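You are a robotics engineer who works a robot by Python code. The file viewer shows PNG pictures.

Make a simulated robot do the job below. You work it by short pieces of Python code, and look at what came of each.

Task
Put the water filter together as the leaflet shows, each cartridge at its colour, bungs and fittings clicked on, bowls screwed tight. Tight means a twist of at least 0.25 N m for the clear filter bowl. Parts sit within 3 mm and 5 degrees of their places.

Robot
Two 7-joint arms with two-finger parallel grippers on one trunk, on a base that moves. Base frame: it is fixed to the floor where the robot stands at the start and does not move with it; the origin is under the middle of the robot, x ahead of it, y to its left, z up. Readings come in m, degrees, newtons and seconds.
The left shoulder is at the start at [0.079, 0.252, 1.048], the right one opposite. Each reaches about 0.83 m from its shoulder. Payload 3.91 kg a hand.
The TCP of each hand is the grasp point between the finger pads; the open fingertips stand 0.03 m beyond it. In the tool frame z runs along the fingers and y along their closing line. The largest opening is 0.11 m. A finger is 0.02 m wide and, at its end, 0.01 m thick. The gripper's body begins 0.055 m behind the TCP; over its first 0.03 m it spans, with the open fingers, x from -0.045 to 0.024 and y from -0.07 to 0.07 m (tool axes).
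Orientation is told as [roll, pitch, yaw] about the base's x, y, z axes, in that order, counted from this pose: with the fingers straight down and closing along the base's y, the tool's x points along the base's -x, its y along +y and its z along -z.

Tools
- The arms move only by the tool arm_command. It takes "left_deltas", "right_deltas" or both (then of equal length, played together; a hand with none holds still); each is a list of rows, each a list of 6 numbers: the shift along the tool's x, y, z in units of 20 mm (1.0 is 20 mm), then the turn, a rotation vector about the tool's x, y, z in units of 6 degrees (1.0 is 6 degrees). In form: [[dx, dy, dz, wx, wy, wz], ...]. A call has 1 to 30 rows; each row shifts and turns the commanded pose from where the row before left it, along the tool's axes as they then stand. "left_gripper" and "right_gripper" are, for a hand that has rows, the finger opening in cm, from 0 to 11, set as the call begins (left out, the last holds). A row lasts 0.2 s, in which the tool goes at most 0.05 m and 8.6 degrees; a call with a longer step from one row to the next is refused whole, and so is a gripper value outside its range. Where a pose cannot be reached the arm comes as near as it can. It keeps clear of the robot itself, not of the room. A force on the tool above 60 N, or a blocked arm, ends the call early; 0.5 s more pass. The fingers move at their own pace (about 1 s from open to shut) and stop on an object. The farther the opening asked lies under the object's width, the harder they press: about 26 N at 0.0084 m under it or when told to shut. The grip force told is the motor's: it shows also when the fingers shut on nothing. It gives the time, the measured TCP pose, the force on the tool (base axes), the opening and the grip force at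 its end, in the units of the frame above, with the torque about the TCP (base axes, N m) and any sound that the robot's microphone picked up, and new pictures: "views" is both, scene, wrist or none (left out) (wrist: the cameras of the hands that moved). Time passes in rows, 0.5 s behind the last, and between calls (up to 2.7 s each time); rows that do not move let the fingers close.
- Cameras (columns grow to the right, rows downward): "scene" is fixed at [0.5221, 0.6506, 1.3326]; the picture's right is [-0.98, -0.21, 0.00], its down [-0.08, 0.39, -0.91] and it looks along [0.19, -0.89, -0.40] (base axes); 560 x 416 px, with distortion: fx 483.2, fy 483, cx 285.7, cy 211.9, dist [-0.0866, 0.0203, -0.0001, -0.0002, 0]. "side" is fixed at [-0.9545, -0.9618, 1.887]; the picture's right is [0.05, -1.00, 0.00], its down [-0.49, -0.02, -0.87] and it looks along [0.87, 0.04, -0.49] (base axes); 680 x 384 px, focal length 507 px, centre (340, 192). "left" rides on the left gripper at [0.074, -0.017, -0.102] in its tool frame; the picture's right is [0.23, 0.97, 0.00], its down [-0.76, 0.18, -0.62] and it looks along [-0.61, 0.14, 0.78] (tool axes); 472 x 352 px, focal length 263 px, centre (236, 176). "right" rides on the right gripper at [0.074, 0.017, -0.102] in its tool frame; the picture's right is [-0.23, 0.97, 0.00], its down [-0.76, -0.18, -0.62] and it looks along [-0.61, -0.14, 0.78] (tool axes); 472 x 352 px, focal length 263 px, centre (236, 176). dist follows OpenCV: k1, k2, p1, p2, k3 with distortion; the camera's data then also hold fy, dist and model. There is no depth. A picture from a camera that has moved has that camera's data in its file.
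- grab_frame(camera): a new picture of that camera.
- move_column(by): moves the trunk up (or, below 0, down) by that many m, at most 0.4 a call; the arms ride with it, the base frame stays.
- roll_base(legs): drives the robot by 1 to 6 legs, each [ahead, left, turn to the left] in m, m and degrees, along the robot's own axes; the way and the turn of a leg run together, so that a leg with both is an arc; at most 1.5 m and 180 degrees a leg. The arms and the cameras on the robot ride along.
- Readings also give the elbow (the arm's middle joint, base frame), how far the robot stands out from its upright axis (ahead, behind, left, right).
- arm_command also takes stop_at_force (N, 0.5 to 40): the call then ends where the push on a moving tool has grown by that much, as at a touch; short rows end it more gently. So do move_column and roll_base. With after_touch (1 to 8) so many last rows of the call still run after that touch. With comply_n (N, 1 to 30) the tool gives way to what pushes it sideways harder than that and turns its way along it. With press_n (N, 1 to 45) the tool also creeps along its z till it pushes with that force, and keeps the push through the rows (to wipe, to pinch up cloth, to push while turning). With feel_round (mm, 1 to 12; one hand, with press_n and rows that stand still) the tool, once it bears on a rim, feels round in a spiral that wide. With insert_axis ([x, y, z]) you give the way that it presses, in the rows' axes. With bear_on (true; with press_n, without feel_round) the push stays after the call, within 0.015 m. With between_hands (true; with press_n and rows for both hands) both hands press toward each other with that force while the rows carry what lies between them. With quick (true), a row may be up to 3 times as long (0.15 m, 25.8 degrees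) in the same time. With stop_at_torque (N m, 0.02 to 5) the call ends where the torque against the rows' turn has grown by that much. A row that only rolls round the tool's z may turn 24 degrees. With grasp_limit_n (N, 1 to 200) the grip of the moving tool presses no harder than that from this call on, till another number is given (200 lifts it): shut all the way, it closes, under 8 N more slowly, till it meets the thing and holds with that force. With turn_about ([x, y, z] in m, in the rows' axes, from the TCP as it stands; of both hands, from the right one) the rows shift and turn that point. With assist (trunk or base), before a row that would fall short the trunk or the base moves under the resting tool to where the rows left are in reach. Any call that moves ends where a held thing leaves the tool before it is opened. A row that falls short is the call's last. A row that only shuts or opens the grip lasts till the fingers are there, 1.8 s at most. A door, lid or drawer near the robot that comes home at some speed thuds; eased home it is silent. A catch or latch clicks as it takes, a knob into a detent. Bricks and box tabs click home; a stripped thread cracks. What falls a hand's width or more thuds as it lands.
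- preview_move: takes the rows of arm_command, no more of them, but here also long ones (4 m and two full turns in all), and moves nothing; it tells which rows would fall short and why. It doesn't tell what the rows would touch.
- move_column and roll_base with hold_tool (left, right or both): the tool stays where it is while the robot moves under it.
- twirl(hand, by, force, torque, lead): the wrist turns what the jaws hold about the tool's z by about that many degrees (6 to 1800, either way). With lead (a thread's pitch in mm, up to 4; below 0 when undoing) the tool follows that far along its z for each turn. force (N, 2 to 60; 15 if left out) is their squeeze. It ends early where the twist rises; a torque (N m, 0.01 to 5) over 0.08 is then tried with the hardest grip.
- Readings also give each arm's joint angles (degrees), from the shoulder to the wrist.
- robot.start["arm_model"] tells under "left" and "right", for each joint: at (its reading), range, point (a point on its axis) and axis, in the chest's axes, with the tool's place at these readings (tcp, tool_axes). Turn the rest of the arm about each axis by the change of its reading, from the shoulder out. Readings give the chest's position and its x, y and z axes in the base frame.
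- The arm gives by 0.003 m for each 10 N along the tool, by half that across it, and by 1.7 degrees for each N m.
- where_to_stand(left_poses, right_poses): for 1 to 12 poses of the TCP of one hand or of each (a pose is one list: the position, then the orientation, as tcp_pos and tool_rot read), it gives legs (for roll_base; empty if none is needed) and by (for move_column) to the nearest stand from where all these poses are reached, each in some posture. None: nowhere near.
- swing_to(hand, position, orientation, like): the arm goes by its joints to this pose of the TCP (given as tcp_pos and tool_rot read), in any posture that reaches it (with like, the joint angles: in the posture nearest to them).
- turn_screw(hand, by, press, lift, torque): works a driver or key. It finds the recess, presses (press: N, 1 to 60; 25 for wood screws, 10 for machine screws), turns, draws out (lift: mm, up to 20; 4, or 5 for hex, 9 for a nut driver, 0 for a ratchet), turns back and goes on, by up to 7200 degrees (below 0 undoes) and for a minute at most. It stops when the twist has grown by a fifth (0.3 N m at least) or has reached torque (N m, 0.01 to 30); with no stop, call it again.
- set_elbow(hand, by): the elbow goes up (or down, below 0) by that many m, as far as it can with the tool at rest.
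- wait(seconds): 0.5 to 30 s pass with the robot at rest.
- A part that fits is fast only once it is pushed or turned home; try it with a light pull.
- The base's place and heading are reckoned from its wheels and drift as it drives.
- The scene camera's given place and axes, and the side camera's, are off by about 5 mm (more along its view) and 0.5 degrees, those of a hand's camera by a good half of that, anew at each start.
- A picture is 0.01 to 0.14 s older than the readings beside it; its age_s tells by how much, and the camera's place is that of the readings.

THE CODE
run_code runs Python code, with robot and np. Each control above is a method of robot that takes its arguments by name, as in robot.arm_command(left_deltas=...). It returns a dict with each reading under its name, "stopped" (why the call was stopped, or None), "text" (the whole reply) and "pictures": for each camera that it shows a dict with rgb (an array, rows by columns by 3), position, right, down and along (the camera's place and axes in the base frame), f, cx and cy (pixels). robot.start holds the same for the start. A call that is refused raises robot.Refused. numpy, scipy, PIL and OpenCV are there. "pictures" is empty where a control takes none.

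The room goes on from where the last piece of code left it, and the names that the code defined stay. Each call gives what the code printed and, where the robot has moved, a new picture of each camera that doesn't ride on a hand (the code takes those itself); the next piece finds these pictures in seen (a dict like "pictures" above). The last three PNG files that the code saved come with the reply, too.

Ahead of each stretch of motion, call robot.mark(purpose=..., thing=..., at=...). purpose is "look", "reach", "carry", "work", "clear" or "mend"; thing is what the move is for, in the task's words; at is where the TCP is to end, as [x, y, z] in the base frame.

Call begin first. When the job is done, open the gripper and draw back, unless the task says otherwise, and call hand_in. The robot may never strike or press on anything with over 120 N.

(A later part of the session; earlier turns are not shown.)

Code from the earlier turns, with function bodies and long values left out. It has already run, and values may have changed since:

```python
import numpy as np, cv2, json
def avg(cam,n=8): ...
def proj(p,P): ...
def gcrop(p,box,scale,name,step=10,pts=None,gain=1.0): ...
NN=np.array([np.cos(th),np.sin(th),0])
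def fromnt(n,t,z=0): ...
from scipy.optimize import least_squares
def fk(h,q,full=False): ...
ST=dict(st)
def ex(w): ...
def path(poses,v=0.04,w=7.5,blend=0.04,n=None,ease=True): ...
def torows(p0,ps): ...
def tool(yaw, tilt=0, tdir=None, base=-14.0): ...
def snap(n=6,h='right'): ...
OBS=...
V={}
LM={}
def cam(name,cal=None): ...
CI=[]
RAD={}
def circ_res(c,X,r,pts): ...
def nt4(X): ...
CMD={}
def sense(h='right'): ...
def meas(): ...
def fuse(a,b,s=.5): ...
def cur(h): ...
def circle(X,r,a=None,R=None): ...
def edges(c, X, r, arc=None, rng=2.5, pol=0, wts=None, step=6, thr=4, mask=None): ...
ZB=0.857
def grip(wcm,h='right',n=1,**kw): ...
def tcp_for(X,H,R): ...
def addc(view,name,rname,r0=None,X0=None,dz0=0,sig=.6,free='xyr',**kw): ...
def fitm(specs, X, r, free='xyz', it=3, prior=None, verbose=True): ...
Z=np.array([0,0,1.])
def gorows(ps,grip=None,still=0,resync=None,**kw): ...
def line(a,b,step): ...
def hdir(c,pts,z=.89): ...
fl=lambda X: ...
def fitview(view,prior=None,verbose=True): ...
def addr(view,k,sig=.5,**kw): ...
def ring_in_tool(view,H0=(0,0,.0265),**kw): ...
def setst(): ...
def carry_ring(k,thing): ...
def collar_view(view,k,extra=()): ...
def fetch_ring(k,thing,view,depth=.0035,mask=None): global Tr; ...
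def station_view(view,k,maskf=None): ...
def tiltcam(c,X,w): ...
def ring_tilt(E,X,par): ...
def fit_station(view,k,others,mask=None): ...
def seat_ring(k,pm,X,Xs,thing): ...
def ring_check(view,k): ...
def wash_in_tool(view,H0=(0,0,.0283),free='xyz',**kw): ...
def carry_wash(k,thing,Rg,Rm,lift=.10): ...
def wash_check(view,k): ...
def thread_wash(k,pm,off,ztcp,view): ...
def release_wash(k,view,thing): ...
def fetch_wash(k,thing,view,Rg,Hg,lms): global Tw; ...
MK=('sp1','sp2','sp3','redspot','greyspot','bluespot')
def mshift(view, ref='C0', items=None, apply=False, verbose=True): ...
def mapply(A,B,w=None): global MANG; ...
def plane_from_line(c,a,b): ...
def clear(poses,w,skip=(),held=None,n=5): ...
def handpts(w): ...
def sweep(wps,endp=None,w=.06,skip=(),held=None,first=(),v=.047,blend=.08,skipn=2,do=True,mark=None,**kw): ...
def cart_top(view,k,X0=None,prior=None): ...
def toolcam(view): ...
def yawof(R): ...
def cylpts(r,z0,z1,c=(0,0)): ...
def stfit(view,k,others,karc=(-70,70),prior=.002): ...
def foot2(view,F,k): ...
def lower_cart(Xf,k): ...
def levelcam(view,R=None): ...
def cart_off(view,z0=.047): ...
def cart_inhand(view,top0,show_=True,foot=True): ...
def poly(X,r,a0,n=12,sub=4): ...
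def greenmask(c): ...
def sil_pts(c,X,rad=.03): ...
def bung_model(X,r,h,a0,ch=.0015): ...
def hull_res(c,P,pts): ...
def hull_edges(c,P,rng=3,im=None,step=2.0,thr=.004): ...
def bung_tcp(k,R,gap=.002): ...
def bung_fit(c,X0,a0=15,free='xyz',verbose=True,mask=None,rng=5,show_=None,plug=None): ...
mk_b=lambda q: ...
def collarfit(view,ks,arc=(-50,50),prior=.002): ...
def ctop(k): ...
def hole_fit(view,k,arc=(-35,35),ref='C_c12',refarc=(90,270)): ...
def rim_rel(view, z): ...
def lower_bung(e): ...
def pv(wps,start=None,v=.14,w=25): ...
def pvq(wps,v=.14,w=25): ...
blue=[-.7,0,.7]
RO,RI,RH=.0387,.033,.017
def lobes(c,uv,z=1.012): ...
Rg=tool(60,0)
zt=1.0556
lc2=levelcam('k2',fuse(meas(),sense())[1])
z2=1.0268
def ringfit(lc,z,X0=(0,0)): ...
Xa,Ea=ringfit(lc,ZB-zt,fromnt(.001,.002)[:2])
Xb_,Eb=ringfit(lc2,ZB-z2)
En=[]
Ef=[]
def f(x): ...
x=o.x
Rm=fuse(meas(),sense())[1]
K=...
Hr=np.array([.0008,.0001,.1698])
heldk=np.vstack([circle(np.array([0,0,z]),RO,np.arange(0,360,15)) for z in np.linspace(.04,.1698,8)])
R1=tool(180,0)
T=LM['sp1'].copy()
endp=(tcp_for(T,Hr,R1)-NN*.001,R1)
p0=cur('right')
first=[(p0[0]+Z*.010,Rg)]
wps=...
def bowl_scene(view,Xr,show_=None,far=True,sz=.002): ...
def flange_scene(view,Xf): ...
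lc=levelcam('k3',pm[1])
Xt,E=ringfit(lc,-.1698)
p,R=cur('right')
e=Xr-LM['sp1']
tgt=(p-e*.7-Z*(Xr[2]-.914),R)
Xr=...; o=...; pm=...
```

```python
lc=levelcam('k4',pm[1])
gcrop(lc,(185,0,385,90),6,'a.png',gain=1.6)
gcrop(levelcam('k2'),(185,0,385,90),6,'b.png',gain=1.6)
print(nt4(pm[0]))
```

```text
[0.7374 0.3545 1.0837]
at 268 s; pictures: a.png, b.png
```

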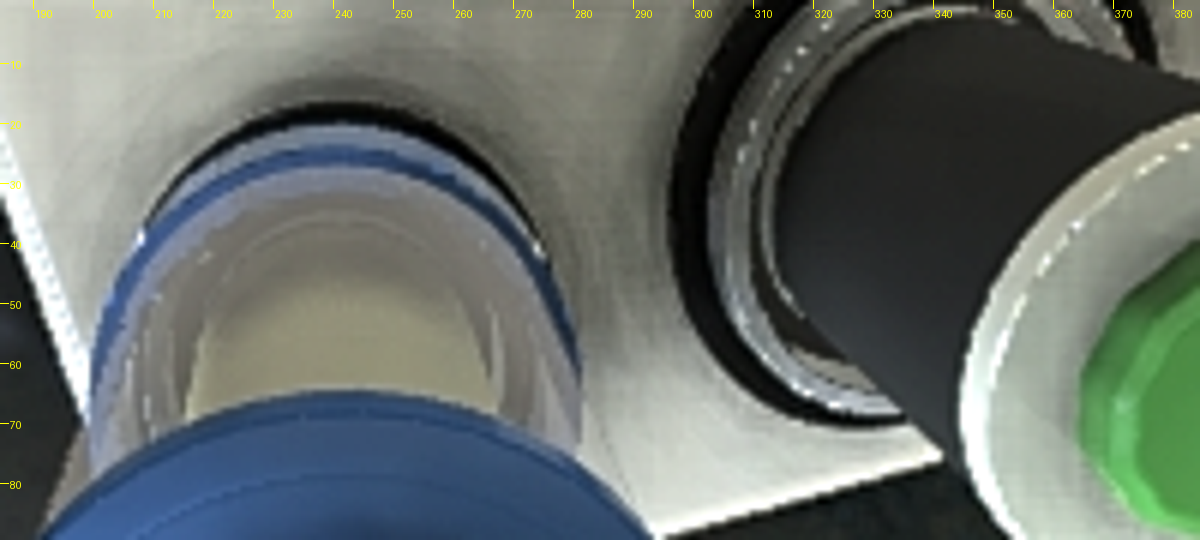

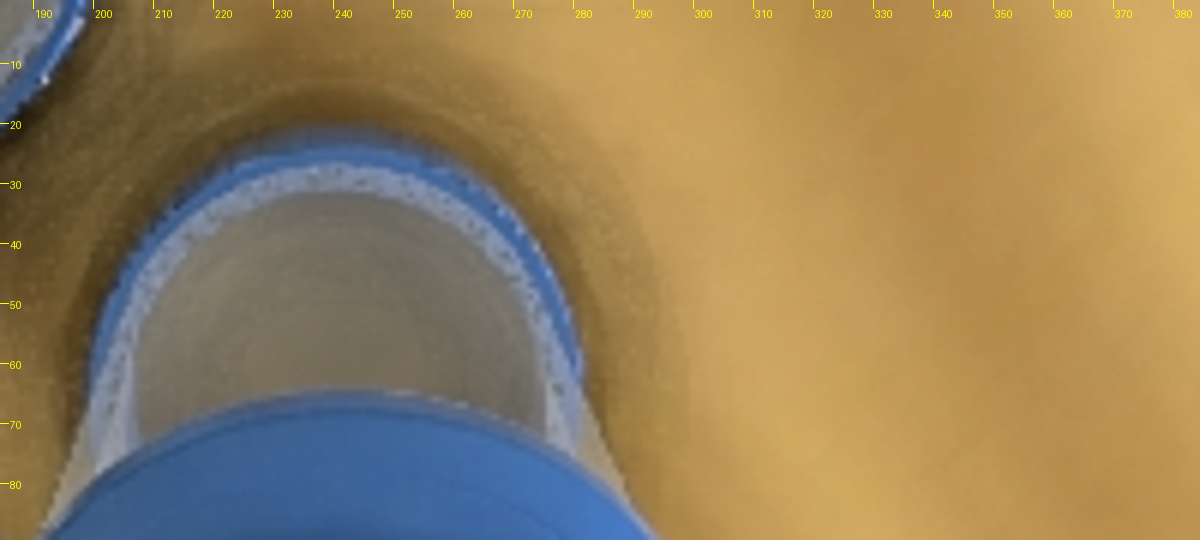

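```python
ORZ=.8935
def oring_fit(specs,k,free='xyr'):
    X=LM[k].copy(); X[2]=ORZ
    X,r,E=fitm([(cam(v),dict(rng=3,arc=arc,pol=1)) for v,arc in specs],X,.0388,free=free); print('   rel',(nt4(X-LM[k])*1000).round(1)); return X,r
OR={}
OR['sp1']=oring_fit([('c3',(-100,100)),('b3',(-100,100)),('C_c3',(-100,100))],'sp1')
OR['sp2']=oring_fit([('c3',(-110,110)),('b9',(-100,100)),('c7',(-100,100)),('C_c3',(-100,40))],'sp2')
OR['sp3']=oring_fit([('c7',(-110,110)),('b15',(-100,100)),('c11',(-100,100)),('C_c3',(-60,100))],'sp3')
for k in OR:
    LM['o'+k]=OR[k][0]; RAD['or'+k]=OR[k][1]
print(MK)
fitview('k4',prior=(pm[0],.0006),verbose=False)
for it in range(2):
    addc('k4','osp1','orsp1',pol=1,arc=(-45,45),rng=4 if it==0 else 1.75,free='xy',step=4)
    addc('k4','osp2','orsp2',pol=1,arc=(-25,100),rng=4 if it==0 else 1.75,free='xy')
    pt=fitview('k4',prior=(pm[0],.002))
c=cam('k4'); X0=pt[0]+pt[1]@Hr
e1=edges(c,X0,RO,arc=(-45,45),rng=2.5,pol=-1,step=4)
cs=cam('C_k4'); e2=edges(cs,Xr,RO,arc=(-85,85),rng=2,wts=blue,pol=-1)
o=least_squares(lambda x:np.r_[circ_res(c,x,RO,e1),circ_res(cs,x,RO,e2)],X0,x_scale=.001,loss='soft_l1',f_scale=.4); Xj=o.x
print('pred',(nt4(X0-LM['sp1'])*1000).round(1),'joint',(nt4(Xj-LM['sp1'])*1000).round(1),nt4(Xj),np.median(np.abs(o.fun)).round(2), 'in hand',(pt[1].T@(Xj-pt[0])*1000).round(1))
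gcrop(c,(185,0,385,90),6,'a.png',gain=1.6,pts=np.vstack([e1]+[q[3] for q in CI if q[0]=='k4']))
```

```text
fit [0.7415 0.3516 0.8935] r 0.03875 [(34, 0.15), (34, 0.15), (34, 0.81)]
   rel [  0.5  -1.  -21.4]
  fit [0.7475 0.2548 0.8935] r 0.03884 [(37, 0.32), (34, 0.13), (34, 0.12), (24, 1.0)]
   rel [  0.5  -0.4 -21.4]
  fit [0.7525 0.1581 0.8935] r 0.03891 [(37, 0.38), (27, 0.25), (31, 0.21), (27, 0.79)]
   rel [ -0.6   0.3 -21.4]
('sp1', 'sp2', 'sp3', 'redspot', 'greyspot', 'bluespot')
k4 osp1 orsp1 [0.7389 0.3528 0.8935] r 0.03875 rms 0.08 23 / 23
k4 osp2 orsp2 [0.7455 0.2561 0.8935] r 0.03884 rms 0.14 18 / 18
k4 true tcp [0.7394 0.3533 1.0841] [1.4000e-01 3.3000e-01 1.6605e+02] d [ 0.1 -1.6 -1.4  2.5 -0.7  1.5] rms 0.34
k4 osp1 orsp1 [0.7414 0.3516 0.8935] r 0.03875 rms 0.08 23 / 23
k4 osp2 orsp2 [0.7477 0.2548 0.8935] r 0.03884 rms 0.15 18 / 18
k4 true tcp [0.7394 0.3533 1.0841] [1.4000e-01 3.3000e-01 1.6604e+02] d [ 0.1 -1.6 -1.4  2.5 -0.7  1.5] rms 0.34
pred [ 0.2  0.2 -0.6] joint [ 0.6 -0.1  1.2] [0.7416 0.3524 0.9161] 0.11 in hand [  1.3   0.5 168. ]
at 268 s; pictures: a.png
```

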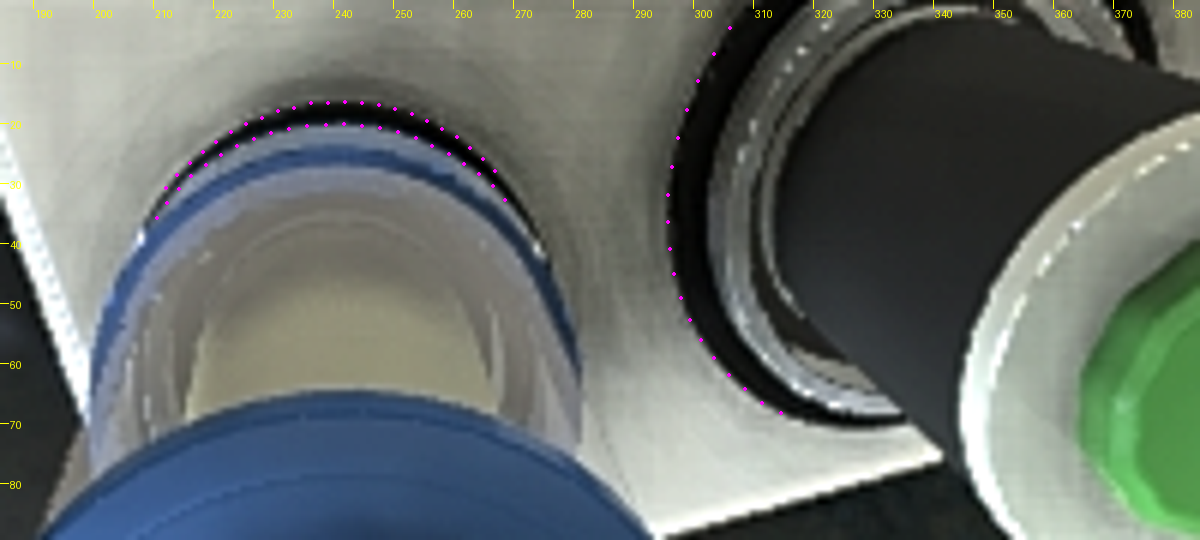

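```python
Hr=np.array([.0012,.0004,.168])
p,R=cur('right'); z0=fuse(meas(),sense())[0][2]
a=(p-NN*.0006-Z*.003,R); b=(a[0]-Z*.021,R)
o=gorows([a]+line(a,b,.003),stop_at_force=4)
pm=fuse(meas(),sense()); print('went',(z0-pm[0][2])*1000,'ring z',Xj[2]-(z0-pm[0][2]))
V['k5']=snap(); V['C_k5']=avg('scene',10)
gcrop(cam('k5'),(185,0,385,90),6,'a.png',gain=1.6)
Xr=bowl_scene('C_k5',np.r_[LM['sp1'][:2],Xj[2]-(z0-pm[0][2])],'b.png',far=False,sz=.0003); print((nt4(Xr-LM['sp1'])*1000).round(1))
```

```text
right t 269.8 pos [0.8014, 0.1643, 1.0742] rot [0.1, 0.3, 165.9] F [3.1, -1.9, -1.8] T [0.13, 0.01, -0.05] w 0.0387 gf 25.8 q [124.1, -4.4, -90.0, 55.4, 98.9, -95.5, -78.9] stopped: stopped in row 5 (right hand): the force on the tool changed by as much as was asked; the commanded pose now lies on the row's line, as far along as the tool got
  >> right joints allow a turn about the tool's z of: [250.0, -90.0]
  >> stopped in row 5 (right hand): the force on the tool changed by as much as was asked; the commanded pose now lies on the row's line, as far along as the tool got
  rows 8 read-cmd [ 0.6 -0.6 14.5] [-0.17 -0.22 -0.07] nt [0.7371 0.353  1.0739]
went 9.813843668446731 ring z 0.9062983306906284
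scene ring [0.7405 0.3531 0.9063] 28 4 0.17
[-0.6  0.6 -8.6]
at 270 s; pictures: scene, side, a.png, b.png
```

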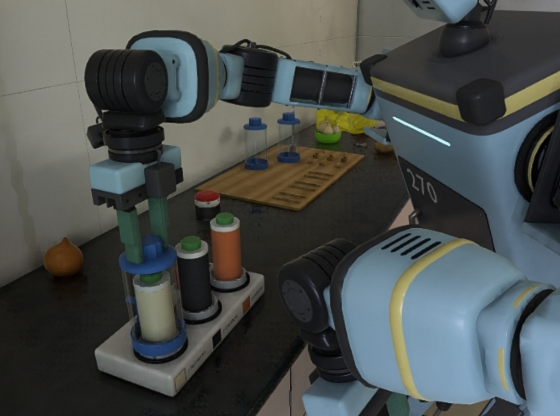

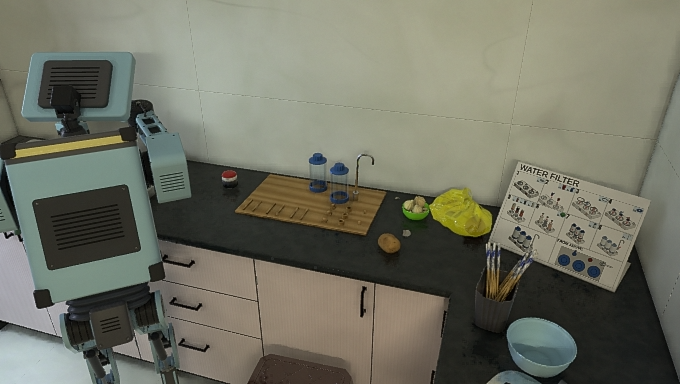

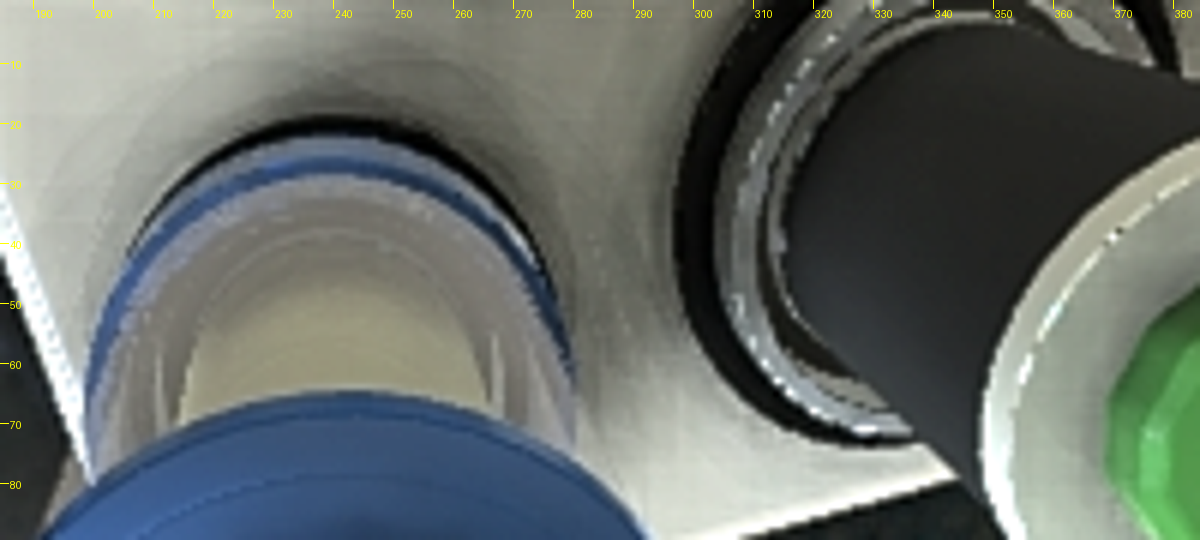

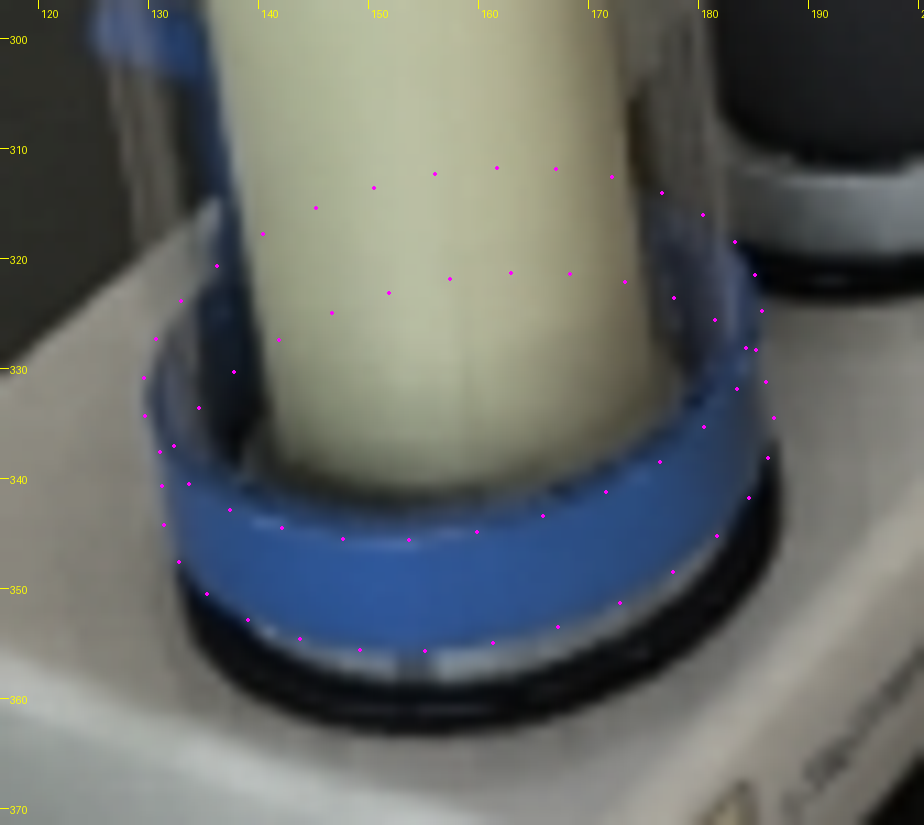

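```python
def ofit(view,specs,prior=.002):
    p0=V[view].get('m',V[view]['tcp'])
    fitview(view,prior=(p0,.0006),verbose=False)
    for it in range(2):
        for k,arc in specs: addc(view,'o'+k,'or'+k,pol=1,arc=arc,rng=4 if it==0 else 1.75,free='xy',step=4)
        pt=fitview(view,prior=(p0,prior),verbose=it==1)
    return pt
pt=ofit('k5',[('sp1',(-45,45)),('sp2',(-25,100))])
print('tcp off axis',(nt4(pt[0]-LM['sp1'])*1000).round(1))
for v in('k2','k4','k5'):
    tc=toolcam(v)
    Xn,r,E=fitm([(tc,dict(rng=3,arc=(-100,100),wts=blue,pol=-1,mask=lambda q:q[1]<135))],np.array([0,0,.0436]),.0375,free='xy',verbose=False); print(v,'flange',(Xn*1000).round(1))
for v in('C_k4','C_k5'):
    flange_scene(v,np.r_[LM['sp1'][:2],(Xj[2] if v=='C_k4' else .9063)+.126])
Fs=[robot.grab_frame(camera='right') for i in range(1)]
print({k:v for k,v in Fs[0].items() if k not in('pictures',)})
```

```text
k5 osp1 orsp1 [0.7383 0.3522 0.8935] r 0.03875 rms 0.16 23 / 23
k5 osp2 orsp2 [0.745  0.2555 0.8935] r 0.03884 rms 0.15 28 / 28
k5 osp1 orsp1 [0.7414 0.3515 0.8935] r 0.03875 rms 0.17 23 / 23
k5 osp2 orsp2 [0.7478 0.2548 0.8935] r 0.03884 rms 0.15 28 / 28
k5 true tcp [0.7395 0.3524 1.0739] [1.6000e-01 3.8000e-01 1.6581e+02] d [-0.3 -1.8 -2.2  3.  -1.4  2. ] rms 0.39
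tcp off axis [-1.500e+00 -1.000e-01  1.591e+02]
k2 flange [ 0.1 -0.2 43.6]
k4 flange [-0.  -0.1 43.6]
k5 flange [-0.1 -0.3 43.6]
scene flange [0.7429 0.3525 1.0421] 32 0.36
scene flange [0.742  0.3522 1.0323] 32 0.3
{'stopped': None, 'text': 'taken', 'taken': ''}
at 270 s; pictures: none, as the robot has not moved
```

```python
def rollps(p,R,deg,step,d=np.zeros(3),ease=True):
    n=int(np.ceil(abs(deg)/step)); w=np.ones(n)
    if ease and n>3:
        n+=1; w=np.ones(n); w[0]=w[-1]=.5
    s=np.cumsum(w)/w.sum()
    return [(p+d*min(1,(i+1)/2),R@ex(np.array([0,0,np.radians(deg*x)]))) for i,x in enumerate(s)]
def resyncR(o=None):
    f=fuse(meas(),sense()); y=yawof(f[1]); CMD['right']=(f[0],tool(y,0)); return f
def ftn(o):
    F=np.array(o['right_contact_force']);T=np.array(o['right_torque']); print('  F nt',nt4(F).round(1),'T nt',nt4(T).round(2))
robot.mark(purpose='work',thing='clear filter bowl',at=fl(np.r_[LM['sp1'][:2],1.064]))
p,R=cur('right'); z_a=pm[0][2]
ps=rollps(p,R,120,15,d=fromnt(.0009,-.0003,0))
o=gorows(ps,press_n=4,stop_at_torque=.2); ftn(o)
f=resyncR(); print('yaw',yawof(f[1]),'dz',(f[0][2]-z_a)*1000)
V['k6']=snap(); V['C_k6']=avg('scene',10)
Xr=bowl_scene('C_k6',np.r_[LM['sp1'][:2],.9063+f[0][2]-z_a],'b.png',far=False,sz=.0003); print((nt4(Xr-LM['sp1'])*1000).round(1))
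gcrop(cam('k6'),(0,0,472,352),2,'a.png',step=40,gain=1.3)
```

```text
right t 272.0 pos [0.804, 0.1657, 1.0737] rot [0.0, -0.2, 45.7] F [4.5, 1.9, 0.2] T [0.03, -0.01, 0.07] w 0.0387 gf 25.9 q [122.8, -4.4, -87.6, 54.9, 96.6, -96.6, 40.9] stopped: None
  >> right joints allow a turn about the tool's z of: [130.0, -210.0]
  rows 9 read-cmd [ 1.8  2.7 -0.5] [ 0.11 -0.11 -0.28] nt [0.7398 0.3554 1.0734]
  F nt [3.9 2.9 0.2] T nt [ 0.03 -0.    0.07]
yaw 59.72413005867015 dz -0.4697194624545542
scene ring [0.74   0.3538 0.9058] 28 4 0.16
[-1.   1.2 -9. ]
at 272 s; pictures: scene, side, b.png, a.png
```

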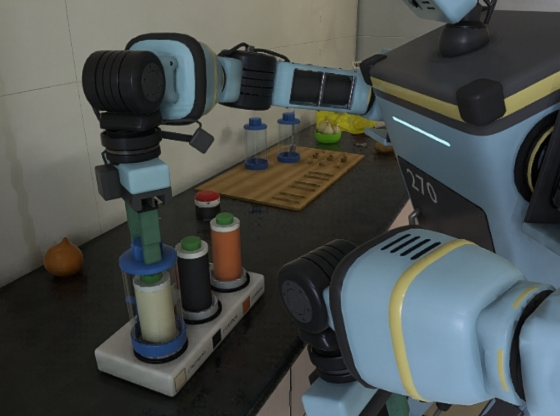

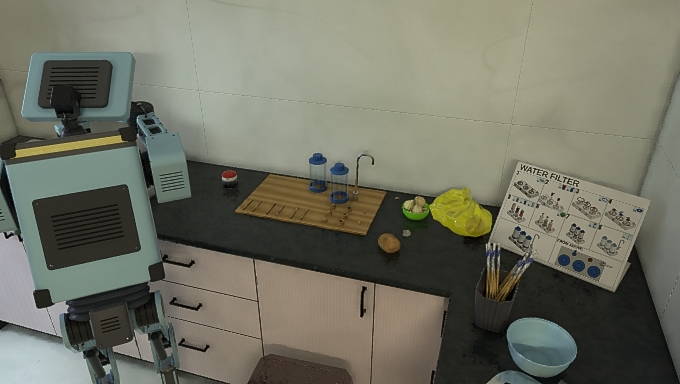

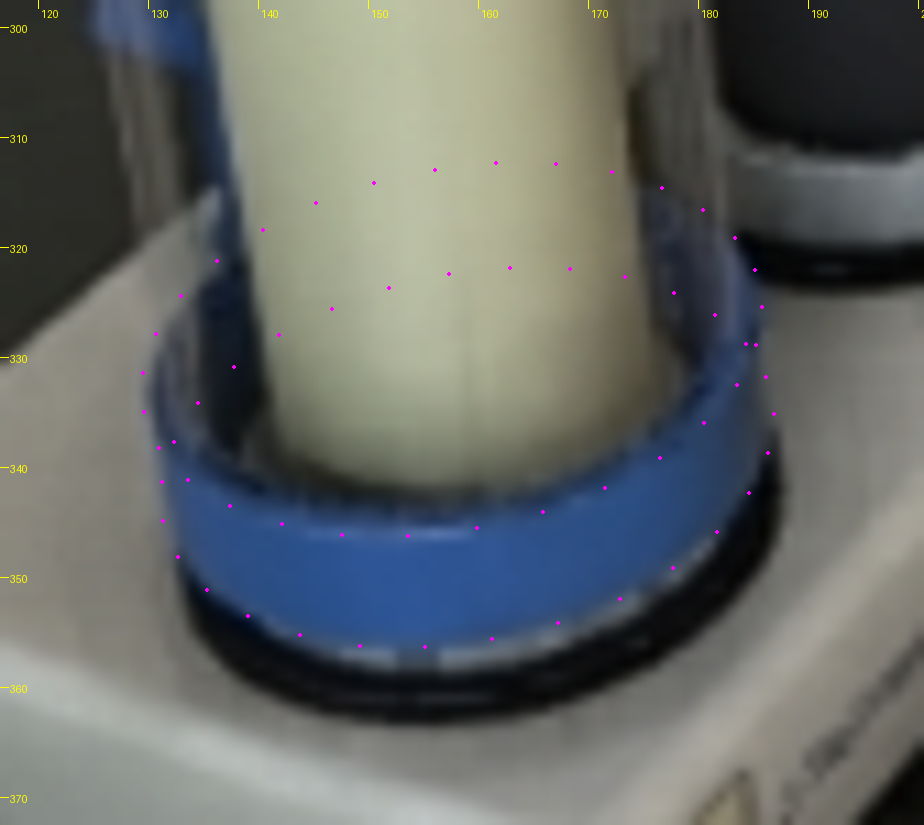

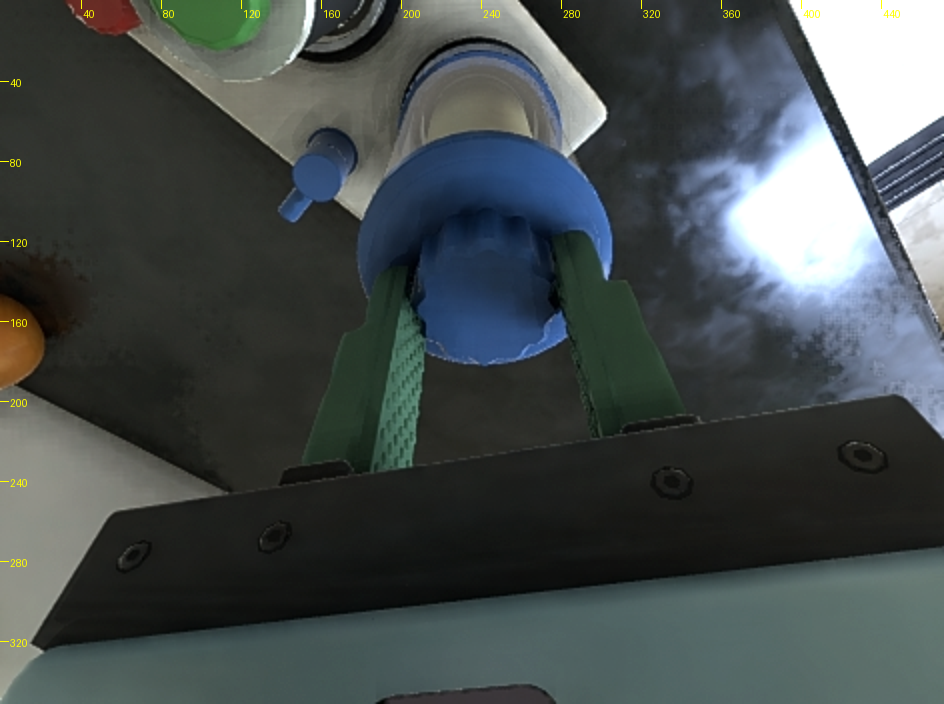

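```python
def ringz(view,k,z0):
    # height of the ring's lower edge, with its centre held on the collar's axis
    c=cam(view); X=np.r_[LM[k][:2],z0]
    for it in range(3):
        e1=edges(c,X,RO,arc=(-60,60),rng=3 if it==0 else 1.75,wts=blue,pol=-1,step=4)
        o=least_squares(lambda x:circ_res(c,np.r_[X[:2],x[0]],RO,e1),[X[2]],x_scale=.001,loss='soft_l1',f_scale=.4); X[2]=o.x[0]
    return round(X[2],4)
def flangez(view,k,z0):
    c=cam(view); X=np.r_[LM[k][:2],z0]
    for it in range(3):
        e1=edges(c,X,.0378,arc=(-50,50),rng=3 if it==0 else 1.75,wts=blue,pol=-1,step=4)
        o=least_squares(lambda x:circ_res(c,np.r_[X[:2],x[0]],.0378,e1),[X[2]],x_scale=.001,loss='soft_l1',f_scale=.4); X[2]=o.x[0]
    return round(X[2],4)
print([(ringz(v,'sp1',.906),flangez(v,'sp1',1.032)) for v in('C_k5','C_k6')])
p,R=cur('right')
ps=rollps(p,R,125,20,d=fromnt(.0015,.0012,0))
o=gorows(ps,press_n=4,stop_at_torque=.2); ftn(o)
f=resyncR(); print('yaw',yawof(f[1]),'dz',(f[0][2]-z_a)*1000)
V['k7']=snap(); V['C_k7']=avg('scene',10)
print(ringz('C_k7','sp1',.904),flangez('C_k7','sp1',1.030))
gcrop(cam('C_k7'),(90,200,280,400),4.5,'b.png',step=20,gain=1.3)
```

```text
[(np.float64(0.9056), np.float64(1.0325)), (np.float64(0.9045), np.float64(1.0316))]
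right t 274.1 pos [0.8027, 0.1631, 1.0715] rot [0.1, -0.2, -78.8] F [0.2, -11.2, 1.2] T [-0.01, 0.04, 0.06] w 0.0387 gf 25.7 q [121.0, -4.5, -84.6, 54.9, 93.4, -98.5, 165.7] stopped: None
  >> right joints allow a turn about the tool's z of: [0.0, -330.0]
  rows 8 read-cmd [-1.5 -4.4 -1.6] [-0.18 -0.16  0.4 ] nt [0.7398 0.3522 1.0718]
  F nt [  2.9 -10.8   1.2] T nt [-0.02  0.04  0.06]
yaw -64.87582477858328 dz -2.077760452096067
0.9034 1.0305
at 274 s; pictures: scene, side, b.png
```

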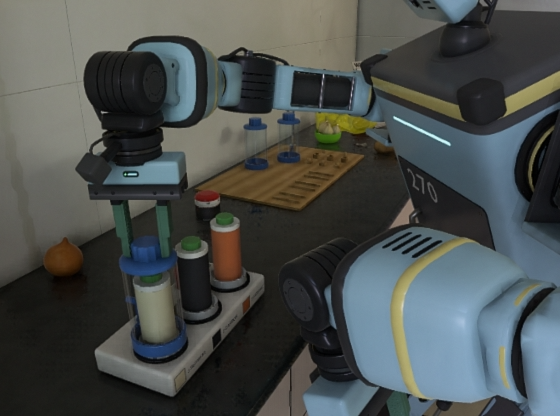

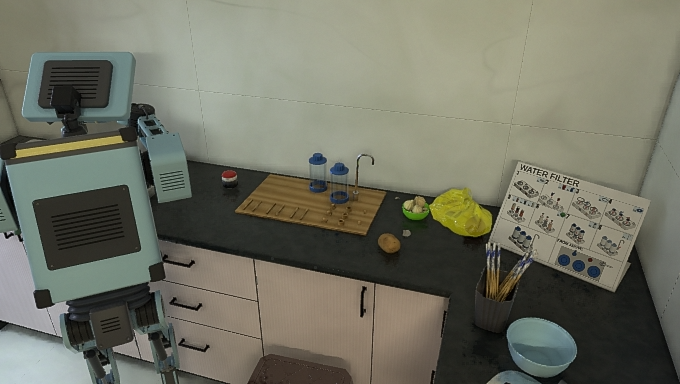

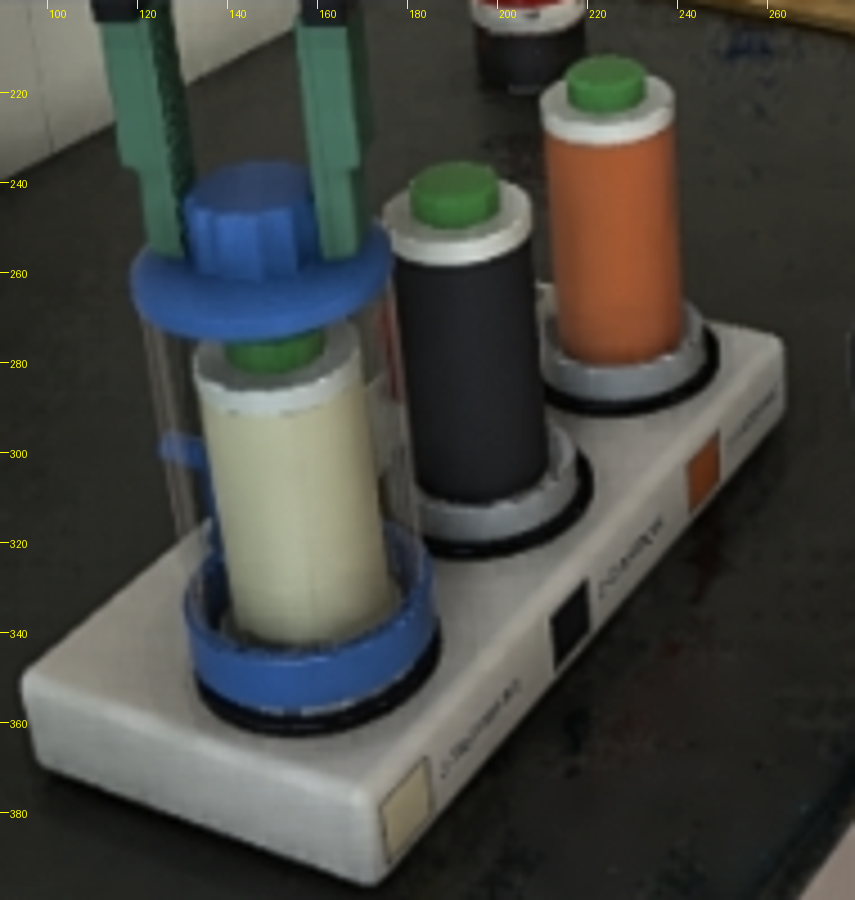

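```python
DAT=[(180,(0,0),(3.47,-1.1),(737.1,353.0)),(60,(.9,-.3),(3.9,2.9),(739.8,355.4)),(-65,(2.4,.9),(2.9,-10.8),(739.8,352.2))]
def Re(y,e):
    a=np.radians(y); return -np.array([np.cos(a),np.sin(a)])*e[0]+np.array([-np.sin(a),np.cos(a)])*e[1]
def f(x):
    r=[]
    for y,c,F,P in DAT:
        Pm=x[0:2]-Re(y,x[2:4]); r+=list((x[4]*(Pm-np.array(c))-F)/.7)+list((Pm+x[5:7]-P)/.8)
    return np.r_[r,x[3]/.5]
o_=least_squares(f,[1,0,1,0,3,738,353]); print('axis-C0',o_.x[:2].round(2),'e',o_.x[2:4].round(2),'k',o_.x[4].round(2),'C0',o_.x[5:].round(1),o_.fun.round(1))
A_,B_=mshift('C_k7',items=[('sp3','coli|dcol',dict(pol=1,rng=3,arc=(-70,70)))])
d=np.abs(cam('C_k7')['rgb'].astype(float)-cam('C_k3')['rgb'].astype(float))
gcrop(np.clip(d*4,0,255),(90,200,280,400),4,'a.png',step=20)
```

```text
axis-C0 [ 2.14 -0.66] e [ 1.38 -0.22] k 3.41 C0 [736.8 354.2] [-1.3 -2.7  0.6  0.4  2.9  0.5 -0.5 -0.7 -1.6  2.2 -0.1  0.3 -0.4]
sp3 [-0.6  0.4  0. ] 0.29 23 24
at 274 s; pictures: a.png
```

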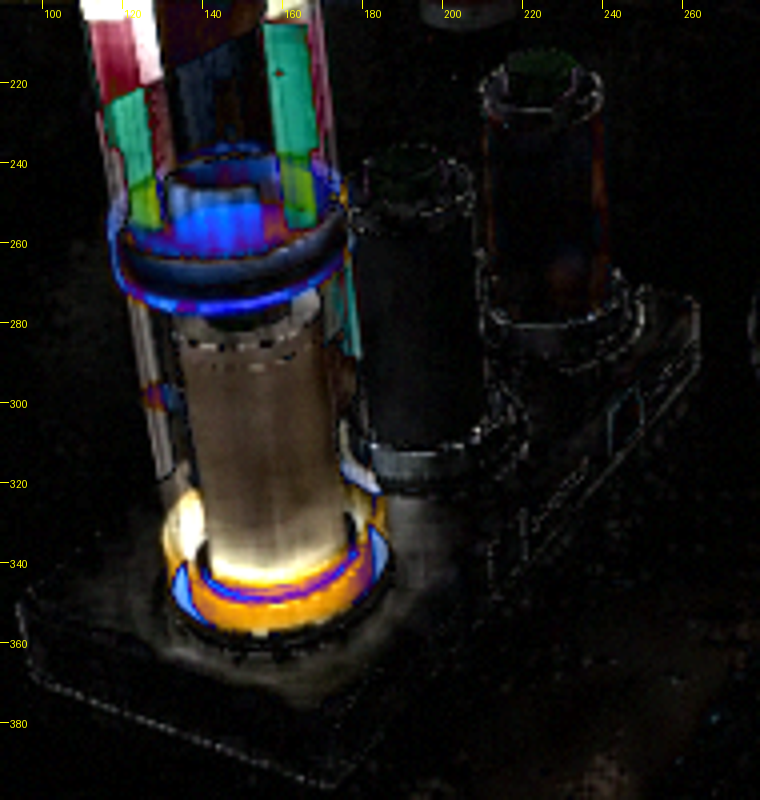

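```python
o=grip(5.0); f=resyncR(); print(nt4(f[0]))
p,R=cur('right')
zt_=1.0715
ps=rollps(p,R,-330,24,d=fromnt(-.0002,-.0017,0)+Z*np.clip(zt_-p[2],0,.003))
t=robot.preview_move(right_deltas=torows(cur('right'),ps))['text']; print(t)
if 'every' in t:
    o=gorows(ps); f=resyncR(); print(nt4(f[0]),yawof(f[1]))
    V['k8']=snap()
    tc=toolcam('k8'); Xn,r,E=fitm([(tc,dict(rng=4,arc=(-100,100),wts=blue,pol=-1,mask=lambda q:q[1]<135))],np.array([0,0,.0436]),.0375,free='xy',verbose=False); print('flange',(Xn*1000).round(1))
    gcrop(tc,(160,0,330,220),4.5,'a.png',gain=1.3,pts=E[0])
```

```text
right t 275.4 pos [0.8026, 0.1629, 1.0715] rot [0.1, -0.2, -79.1] F [-0.5, 0.1, -1.3] T [0.05, 0.01, -0.03] w 0.0501 gf 0.1 q [121.0, -4.1, -84.5, 55.7, 93.4, -98.5, 166.4] stopped: None
  >> right joints allow a turn about the tool's z of: [0.0, -330.0]
[0.7397 0.3524 1.072 ]
every row is in reach
right t 278.8 pos [0.8019, 0.1633, 1.0726] rot [0.1, 0.2, -109.0] F [1.4, 0.1, 4.5] T [0.02, 0.04, -0.07] w 0.0501 gf 0.0 q [118.6, -4.3, -80.7, 55.7, 89.3, -100.2, -163.8] stopped: None
  >> right joints allow a turn about the tool's z of: [330.0, 0.0]
  rows 15 read-cmd [-1.1  1.3  0.8] [ 0.21 -0.14  0.14] nt [0.7384 0.352  1.0729]
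[0.7384 0.352  1.0729] -95.01005446349086
flange [-1.4 -0.3 43.6]
at 279 s; pictures: scene, side, a.png
```

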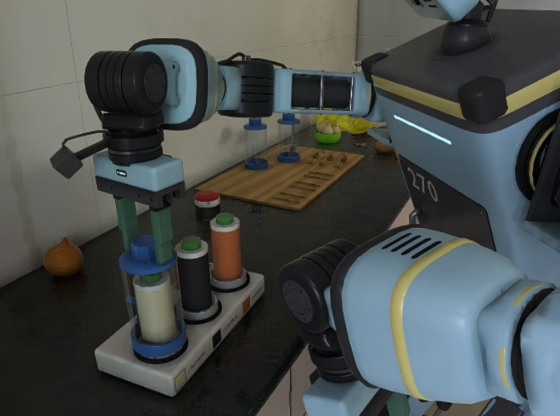

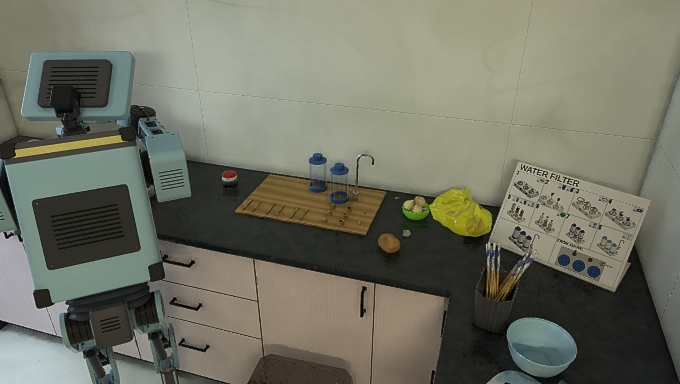

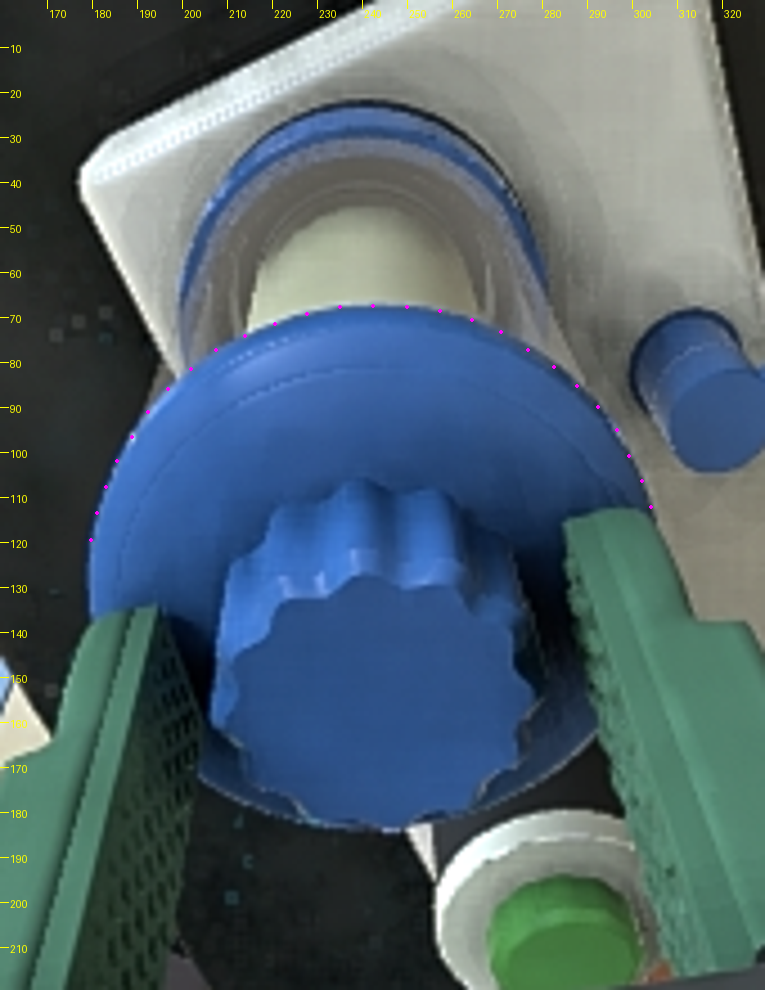

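```python
o=grip(0); ftn(o); f=resyncR(); z_b=f[0][2]
p,R=cur('right')
o=gorows(rollps(p,R,330,22),press_n=3,stop_at_torque=.2); ftn(o)
f=resyncR(); print('yaw',yawof(f[1]),'dz',(f[0][2]-z_b)*1000)
V['k9']=snap(); V['C_k9']=avg('scene',10)
print(ringz('C_k9','sp1',.901),flangez('C_k9','sp1',1.028))
gcrop(cam('C_k9'),(90,200,280,400),4.5,'b.png',step=20,gain=1.3)
```

```text
right t 279.7 pos [0.8022, 0.1631, 1.0727] rot [0.1, 0.2, -108.7] F [0.2, 0.0, 4.4] T [0.03, -0.03, 0.0] w 0.0386 gf 26.5 q [118.5, -4.3, -80.6, 55.8, 89.3, -100.2, -164.1] stopped: None
  >> right joints allow a turn about the tool's z of: [330.0, 0.0]
  F nt [0.2 0.  4.4] T nt [ 0.04 -0.02  0.  ]
right t 284.1 pos [0.8024, 0.1641, 1.0691] rot [0.1, -0.2, -79.0] F [-0.4, -2.0, 0.1] T [0.0, -0.02, 0.06] w 0.0386 gf 26.3 q [106.4, -9.3, -56.3, 55.3, 62.7, -113.6, 162.5] stopped: None
  >> right joints allow a turn about the tool's z of: [10.0, -330.0]
  rows 16 read-cmd [-0.   0.3 -3. ] [-0.14 -0.11 -0.28] nt [0.7392 0.3527 1.0693]
  F nt [ 0.1 -2.   0.1] T nt [ 0.   -0.02  0.06]
yaw -64.97965841087688 dz -2.9846504677975005
0.9015 1.0289
at 284 s; pictures: scene, side, b.png
```

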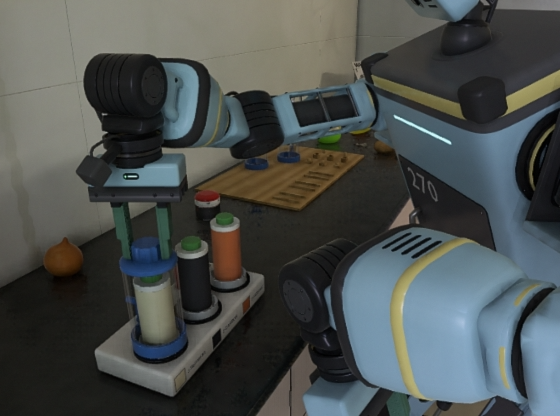

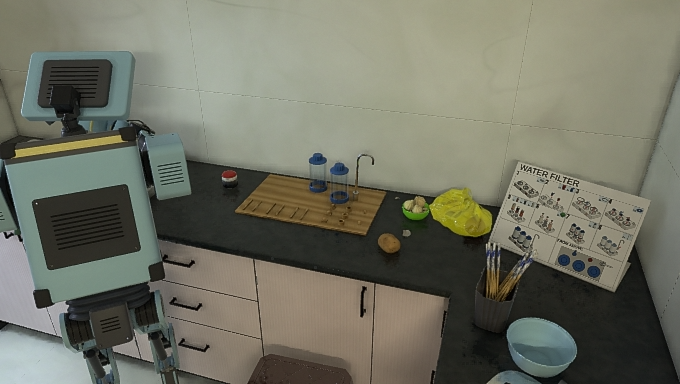

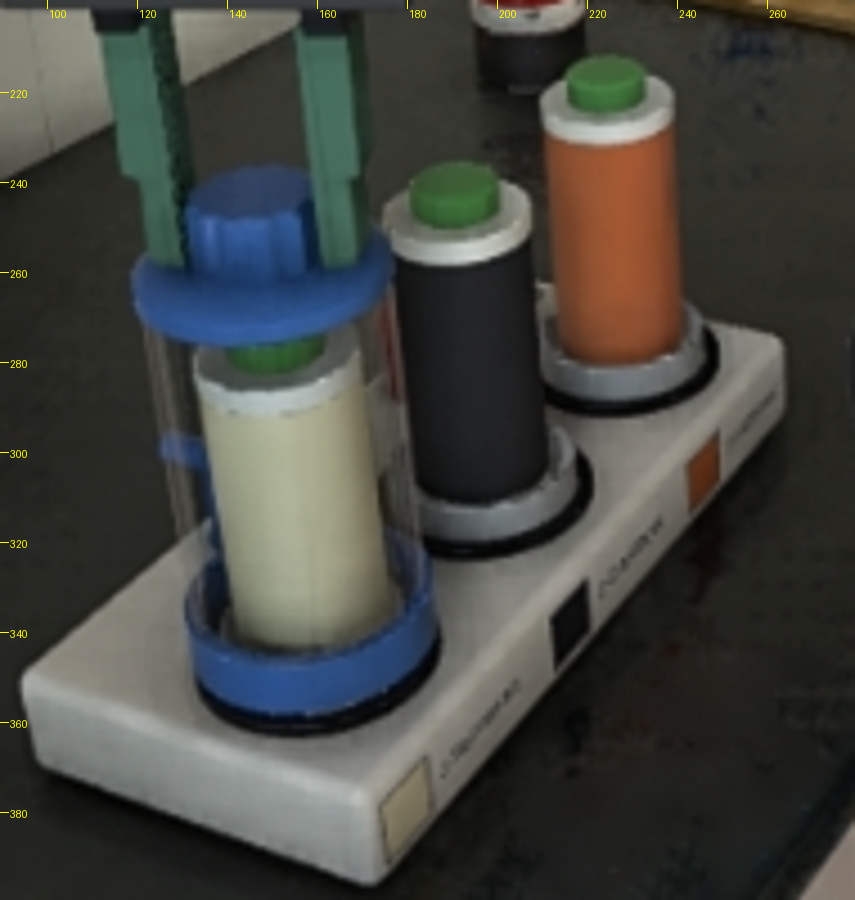

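```python
print(nt4(np.array(ST['right_elbow'])),ST['chest position'],ST['trunk travel left (down, up)'])
def armpts(q=None):
    q=ST['right_joint angles'] if q is None else q
    a=fk('right',q,full=True); Ca=np.array(ST['chest axes']).T; return np.array(ST['chest position'])+a[2]@Ca.T
P=armpts(); print([nt4(x) for x in P])
gcrop(cam('C_k9'),(100,215,200,290),10,'a.png',gain=1.4)
gcrop(cam('C_k7'),(100,215,200,290),10,'b.png',gain=1.4)
```

```text
[0.7476 0.0663 1.1496] [0.3598, -0.1168, 1.1805] [-0.43, 0.084]
[array([ 0.5102, -0.152 ,  1.1726]), array([ 0.556 , -0.205 ,  1.1726]), array([ 0.6195, -0.1288,  1.1609]), array([0.7501, 0.066 , 1.1506]), array([0.7639, 0.1644, 1.1773]), array([0.7387, 0.3542, 1.2607]), array([0.7388, 0.3542, 1.2057])]
at 284 s; pictures: a.png, b.png
```

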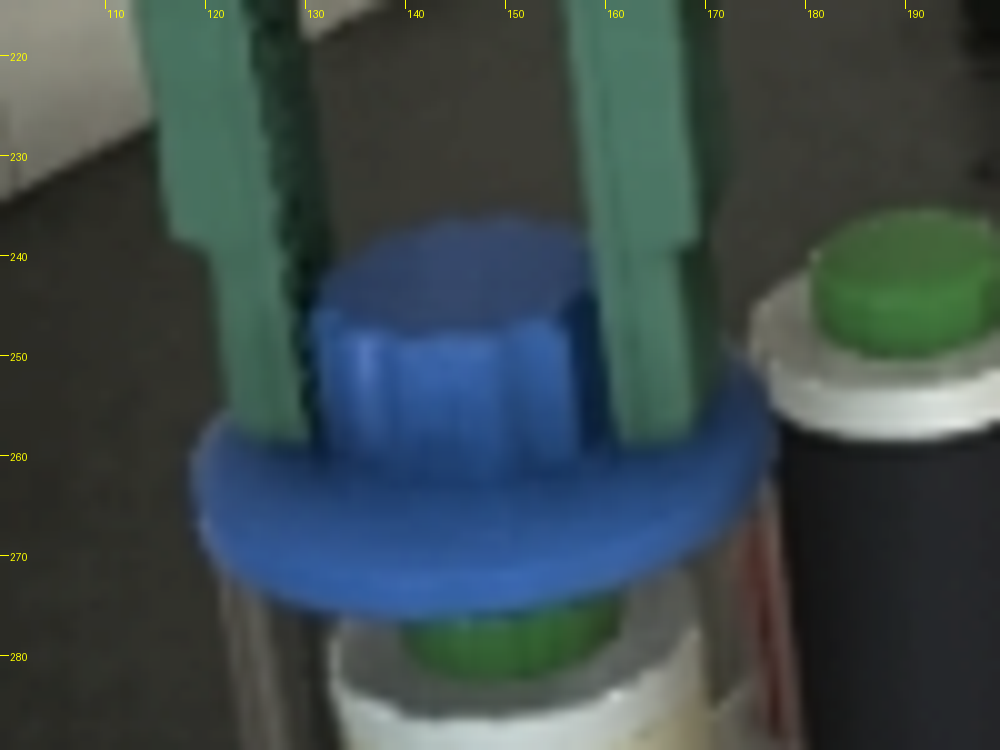

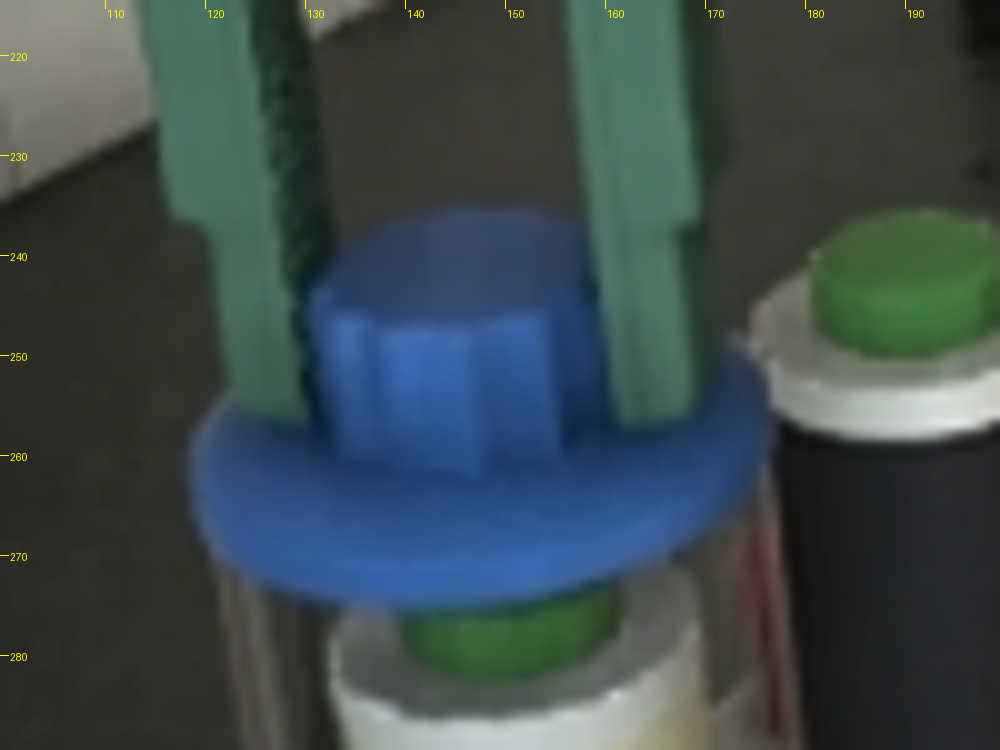

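```python
o=grip(5.0); f=resyncR(); print(nt4(f[0]))
p,R=cur('right')
ps=[(p+Z*.0045,R)]+rollps(p+Z*.0045,R,-300,24,d=fromnt(0,-.0004,0))
t=robot.preview_move(right_deltas=torows(cur('right'),ps))['text']; print(t)
if 'every' in t:
    o=gorows(ps); ftn(o); f=resyncR(); print(nt4(f[0]),yawof(f[1]),'elbow',nt4(np.array(ST['right_elbow'])))
    V['k10']=snap(); V['C_k10']=avg('scene',10)
    print(ringz('C_k10','sp1',.901),flangez('C_k10','sp1',1.028))
    tc=toolcam('k10'); Xn,r,E=fitm([(tc,dict(rng=4,arc=(-100,100),wts=blue,pol=-1,mask=lambda q:q[1]<135))],np.array([-.0014,0,.0466]),.0375,free='xyz',verbose=False); print('flange',(Xn*1000).round(1))
    gcrop(tc,(160,0,330,220),4.5,'a.png',gain=1.3,pts=E[0])
```

```text
right t 284.8 pos [0.8019, 0.1653, 1.0692] rot [0.1, -0.2, -79.1] F [0.5, 0.0, -0.4] T [-0.01, 0.01, 0.02] w 0.0497 gf 0.2 q [106.4, -9.4, -56.3, 55.1, 62.7, -113.6, 162.5] stopped: None
  >> right joints allow a turn about the tool's z of: [10.0, -330.0]
[0.7394 0.3535 1.0696]
every row is in reach
right t 288.2 pos [0.8024, 0.1641, 1.0743] rot [0.1, 0.3, -138.8] F [0.2, 0.2, 0.2] T [0.0, 0.0, 0.04] w 0.0497 gf 0.1 q [116.5, -4.8, -77.2, 55.6, 85.5, -102.1, -134.1] stopped: None
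  >> right joints allow a turn about the tool's z of: [310.0, -30.0]
  rows 15 read-cmd [-0.  -0.2  0.3] [ 0.14 -0.28  0.23] nt [0.7394 0.3529 1.0744]
  F nt [0.1 0.2 0.2] T nt [0.   0.   0.04]
[0.7394 0.3529 1.0744] -124.85364153631993 elbow [0.7689 0.0535 1.198 ]
0.9016 1.0289
flange [-0.7  0.  43.9]
at 288 s; pictures: scene, side, a.png
```

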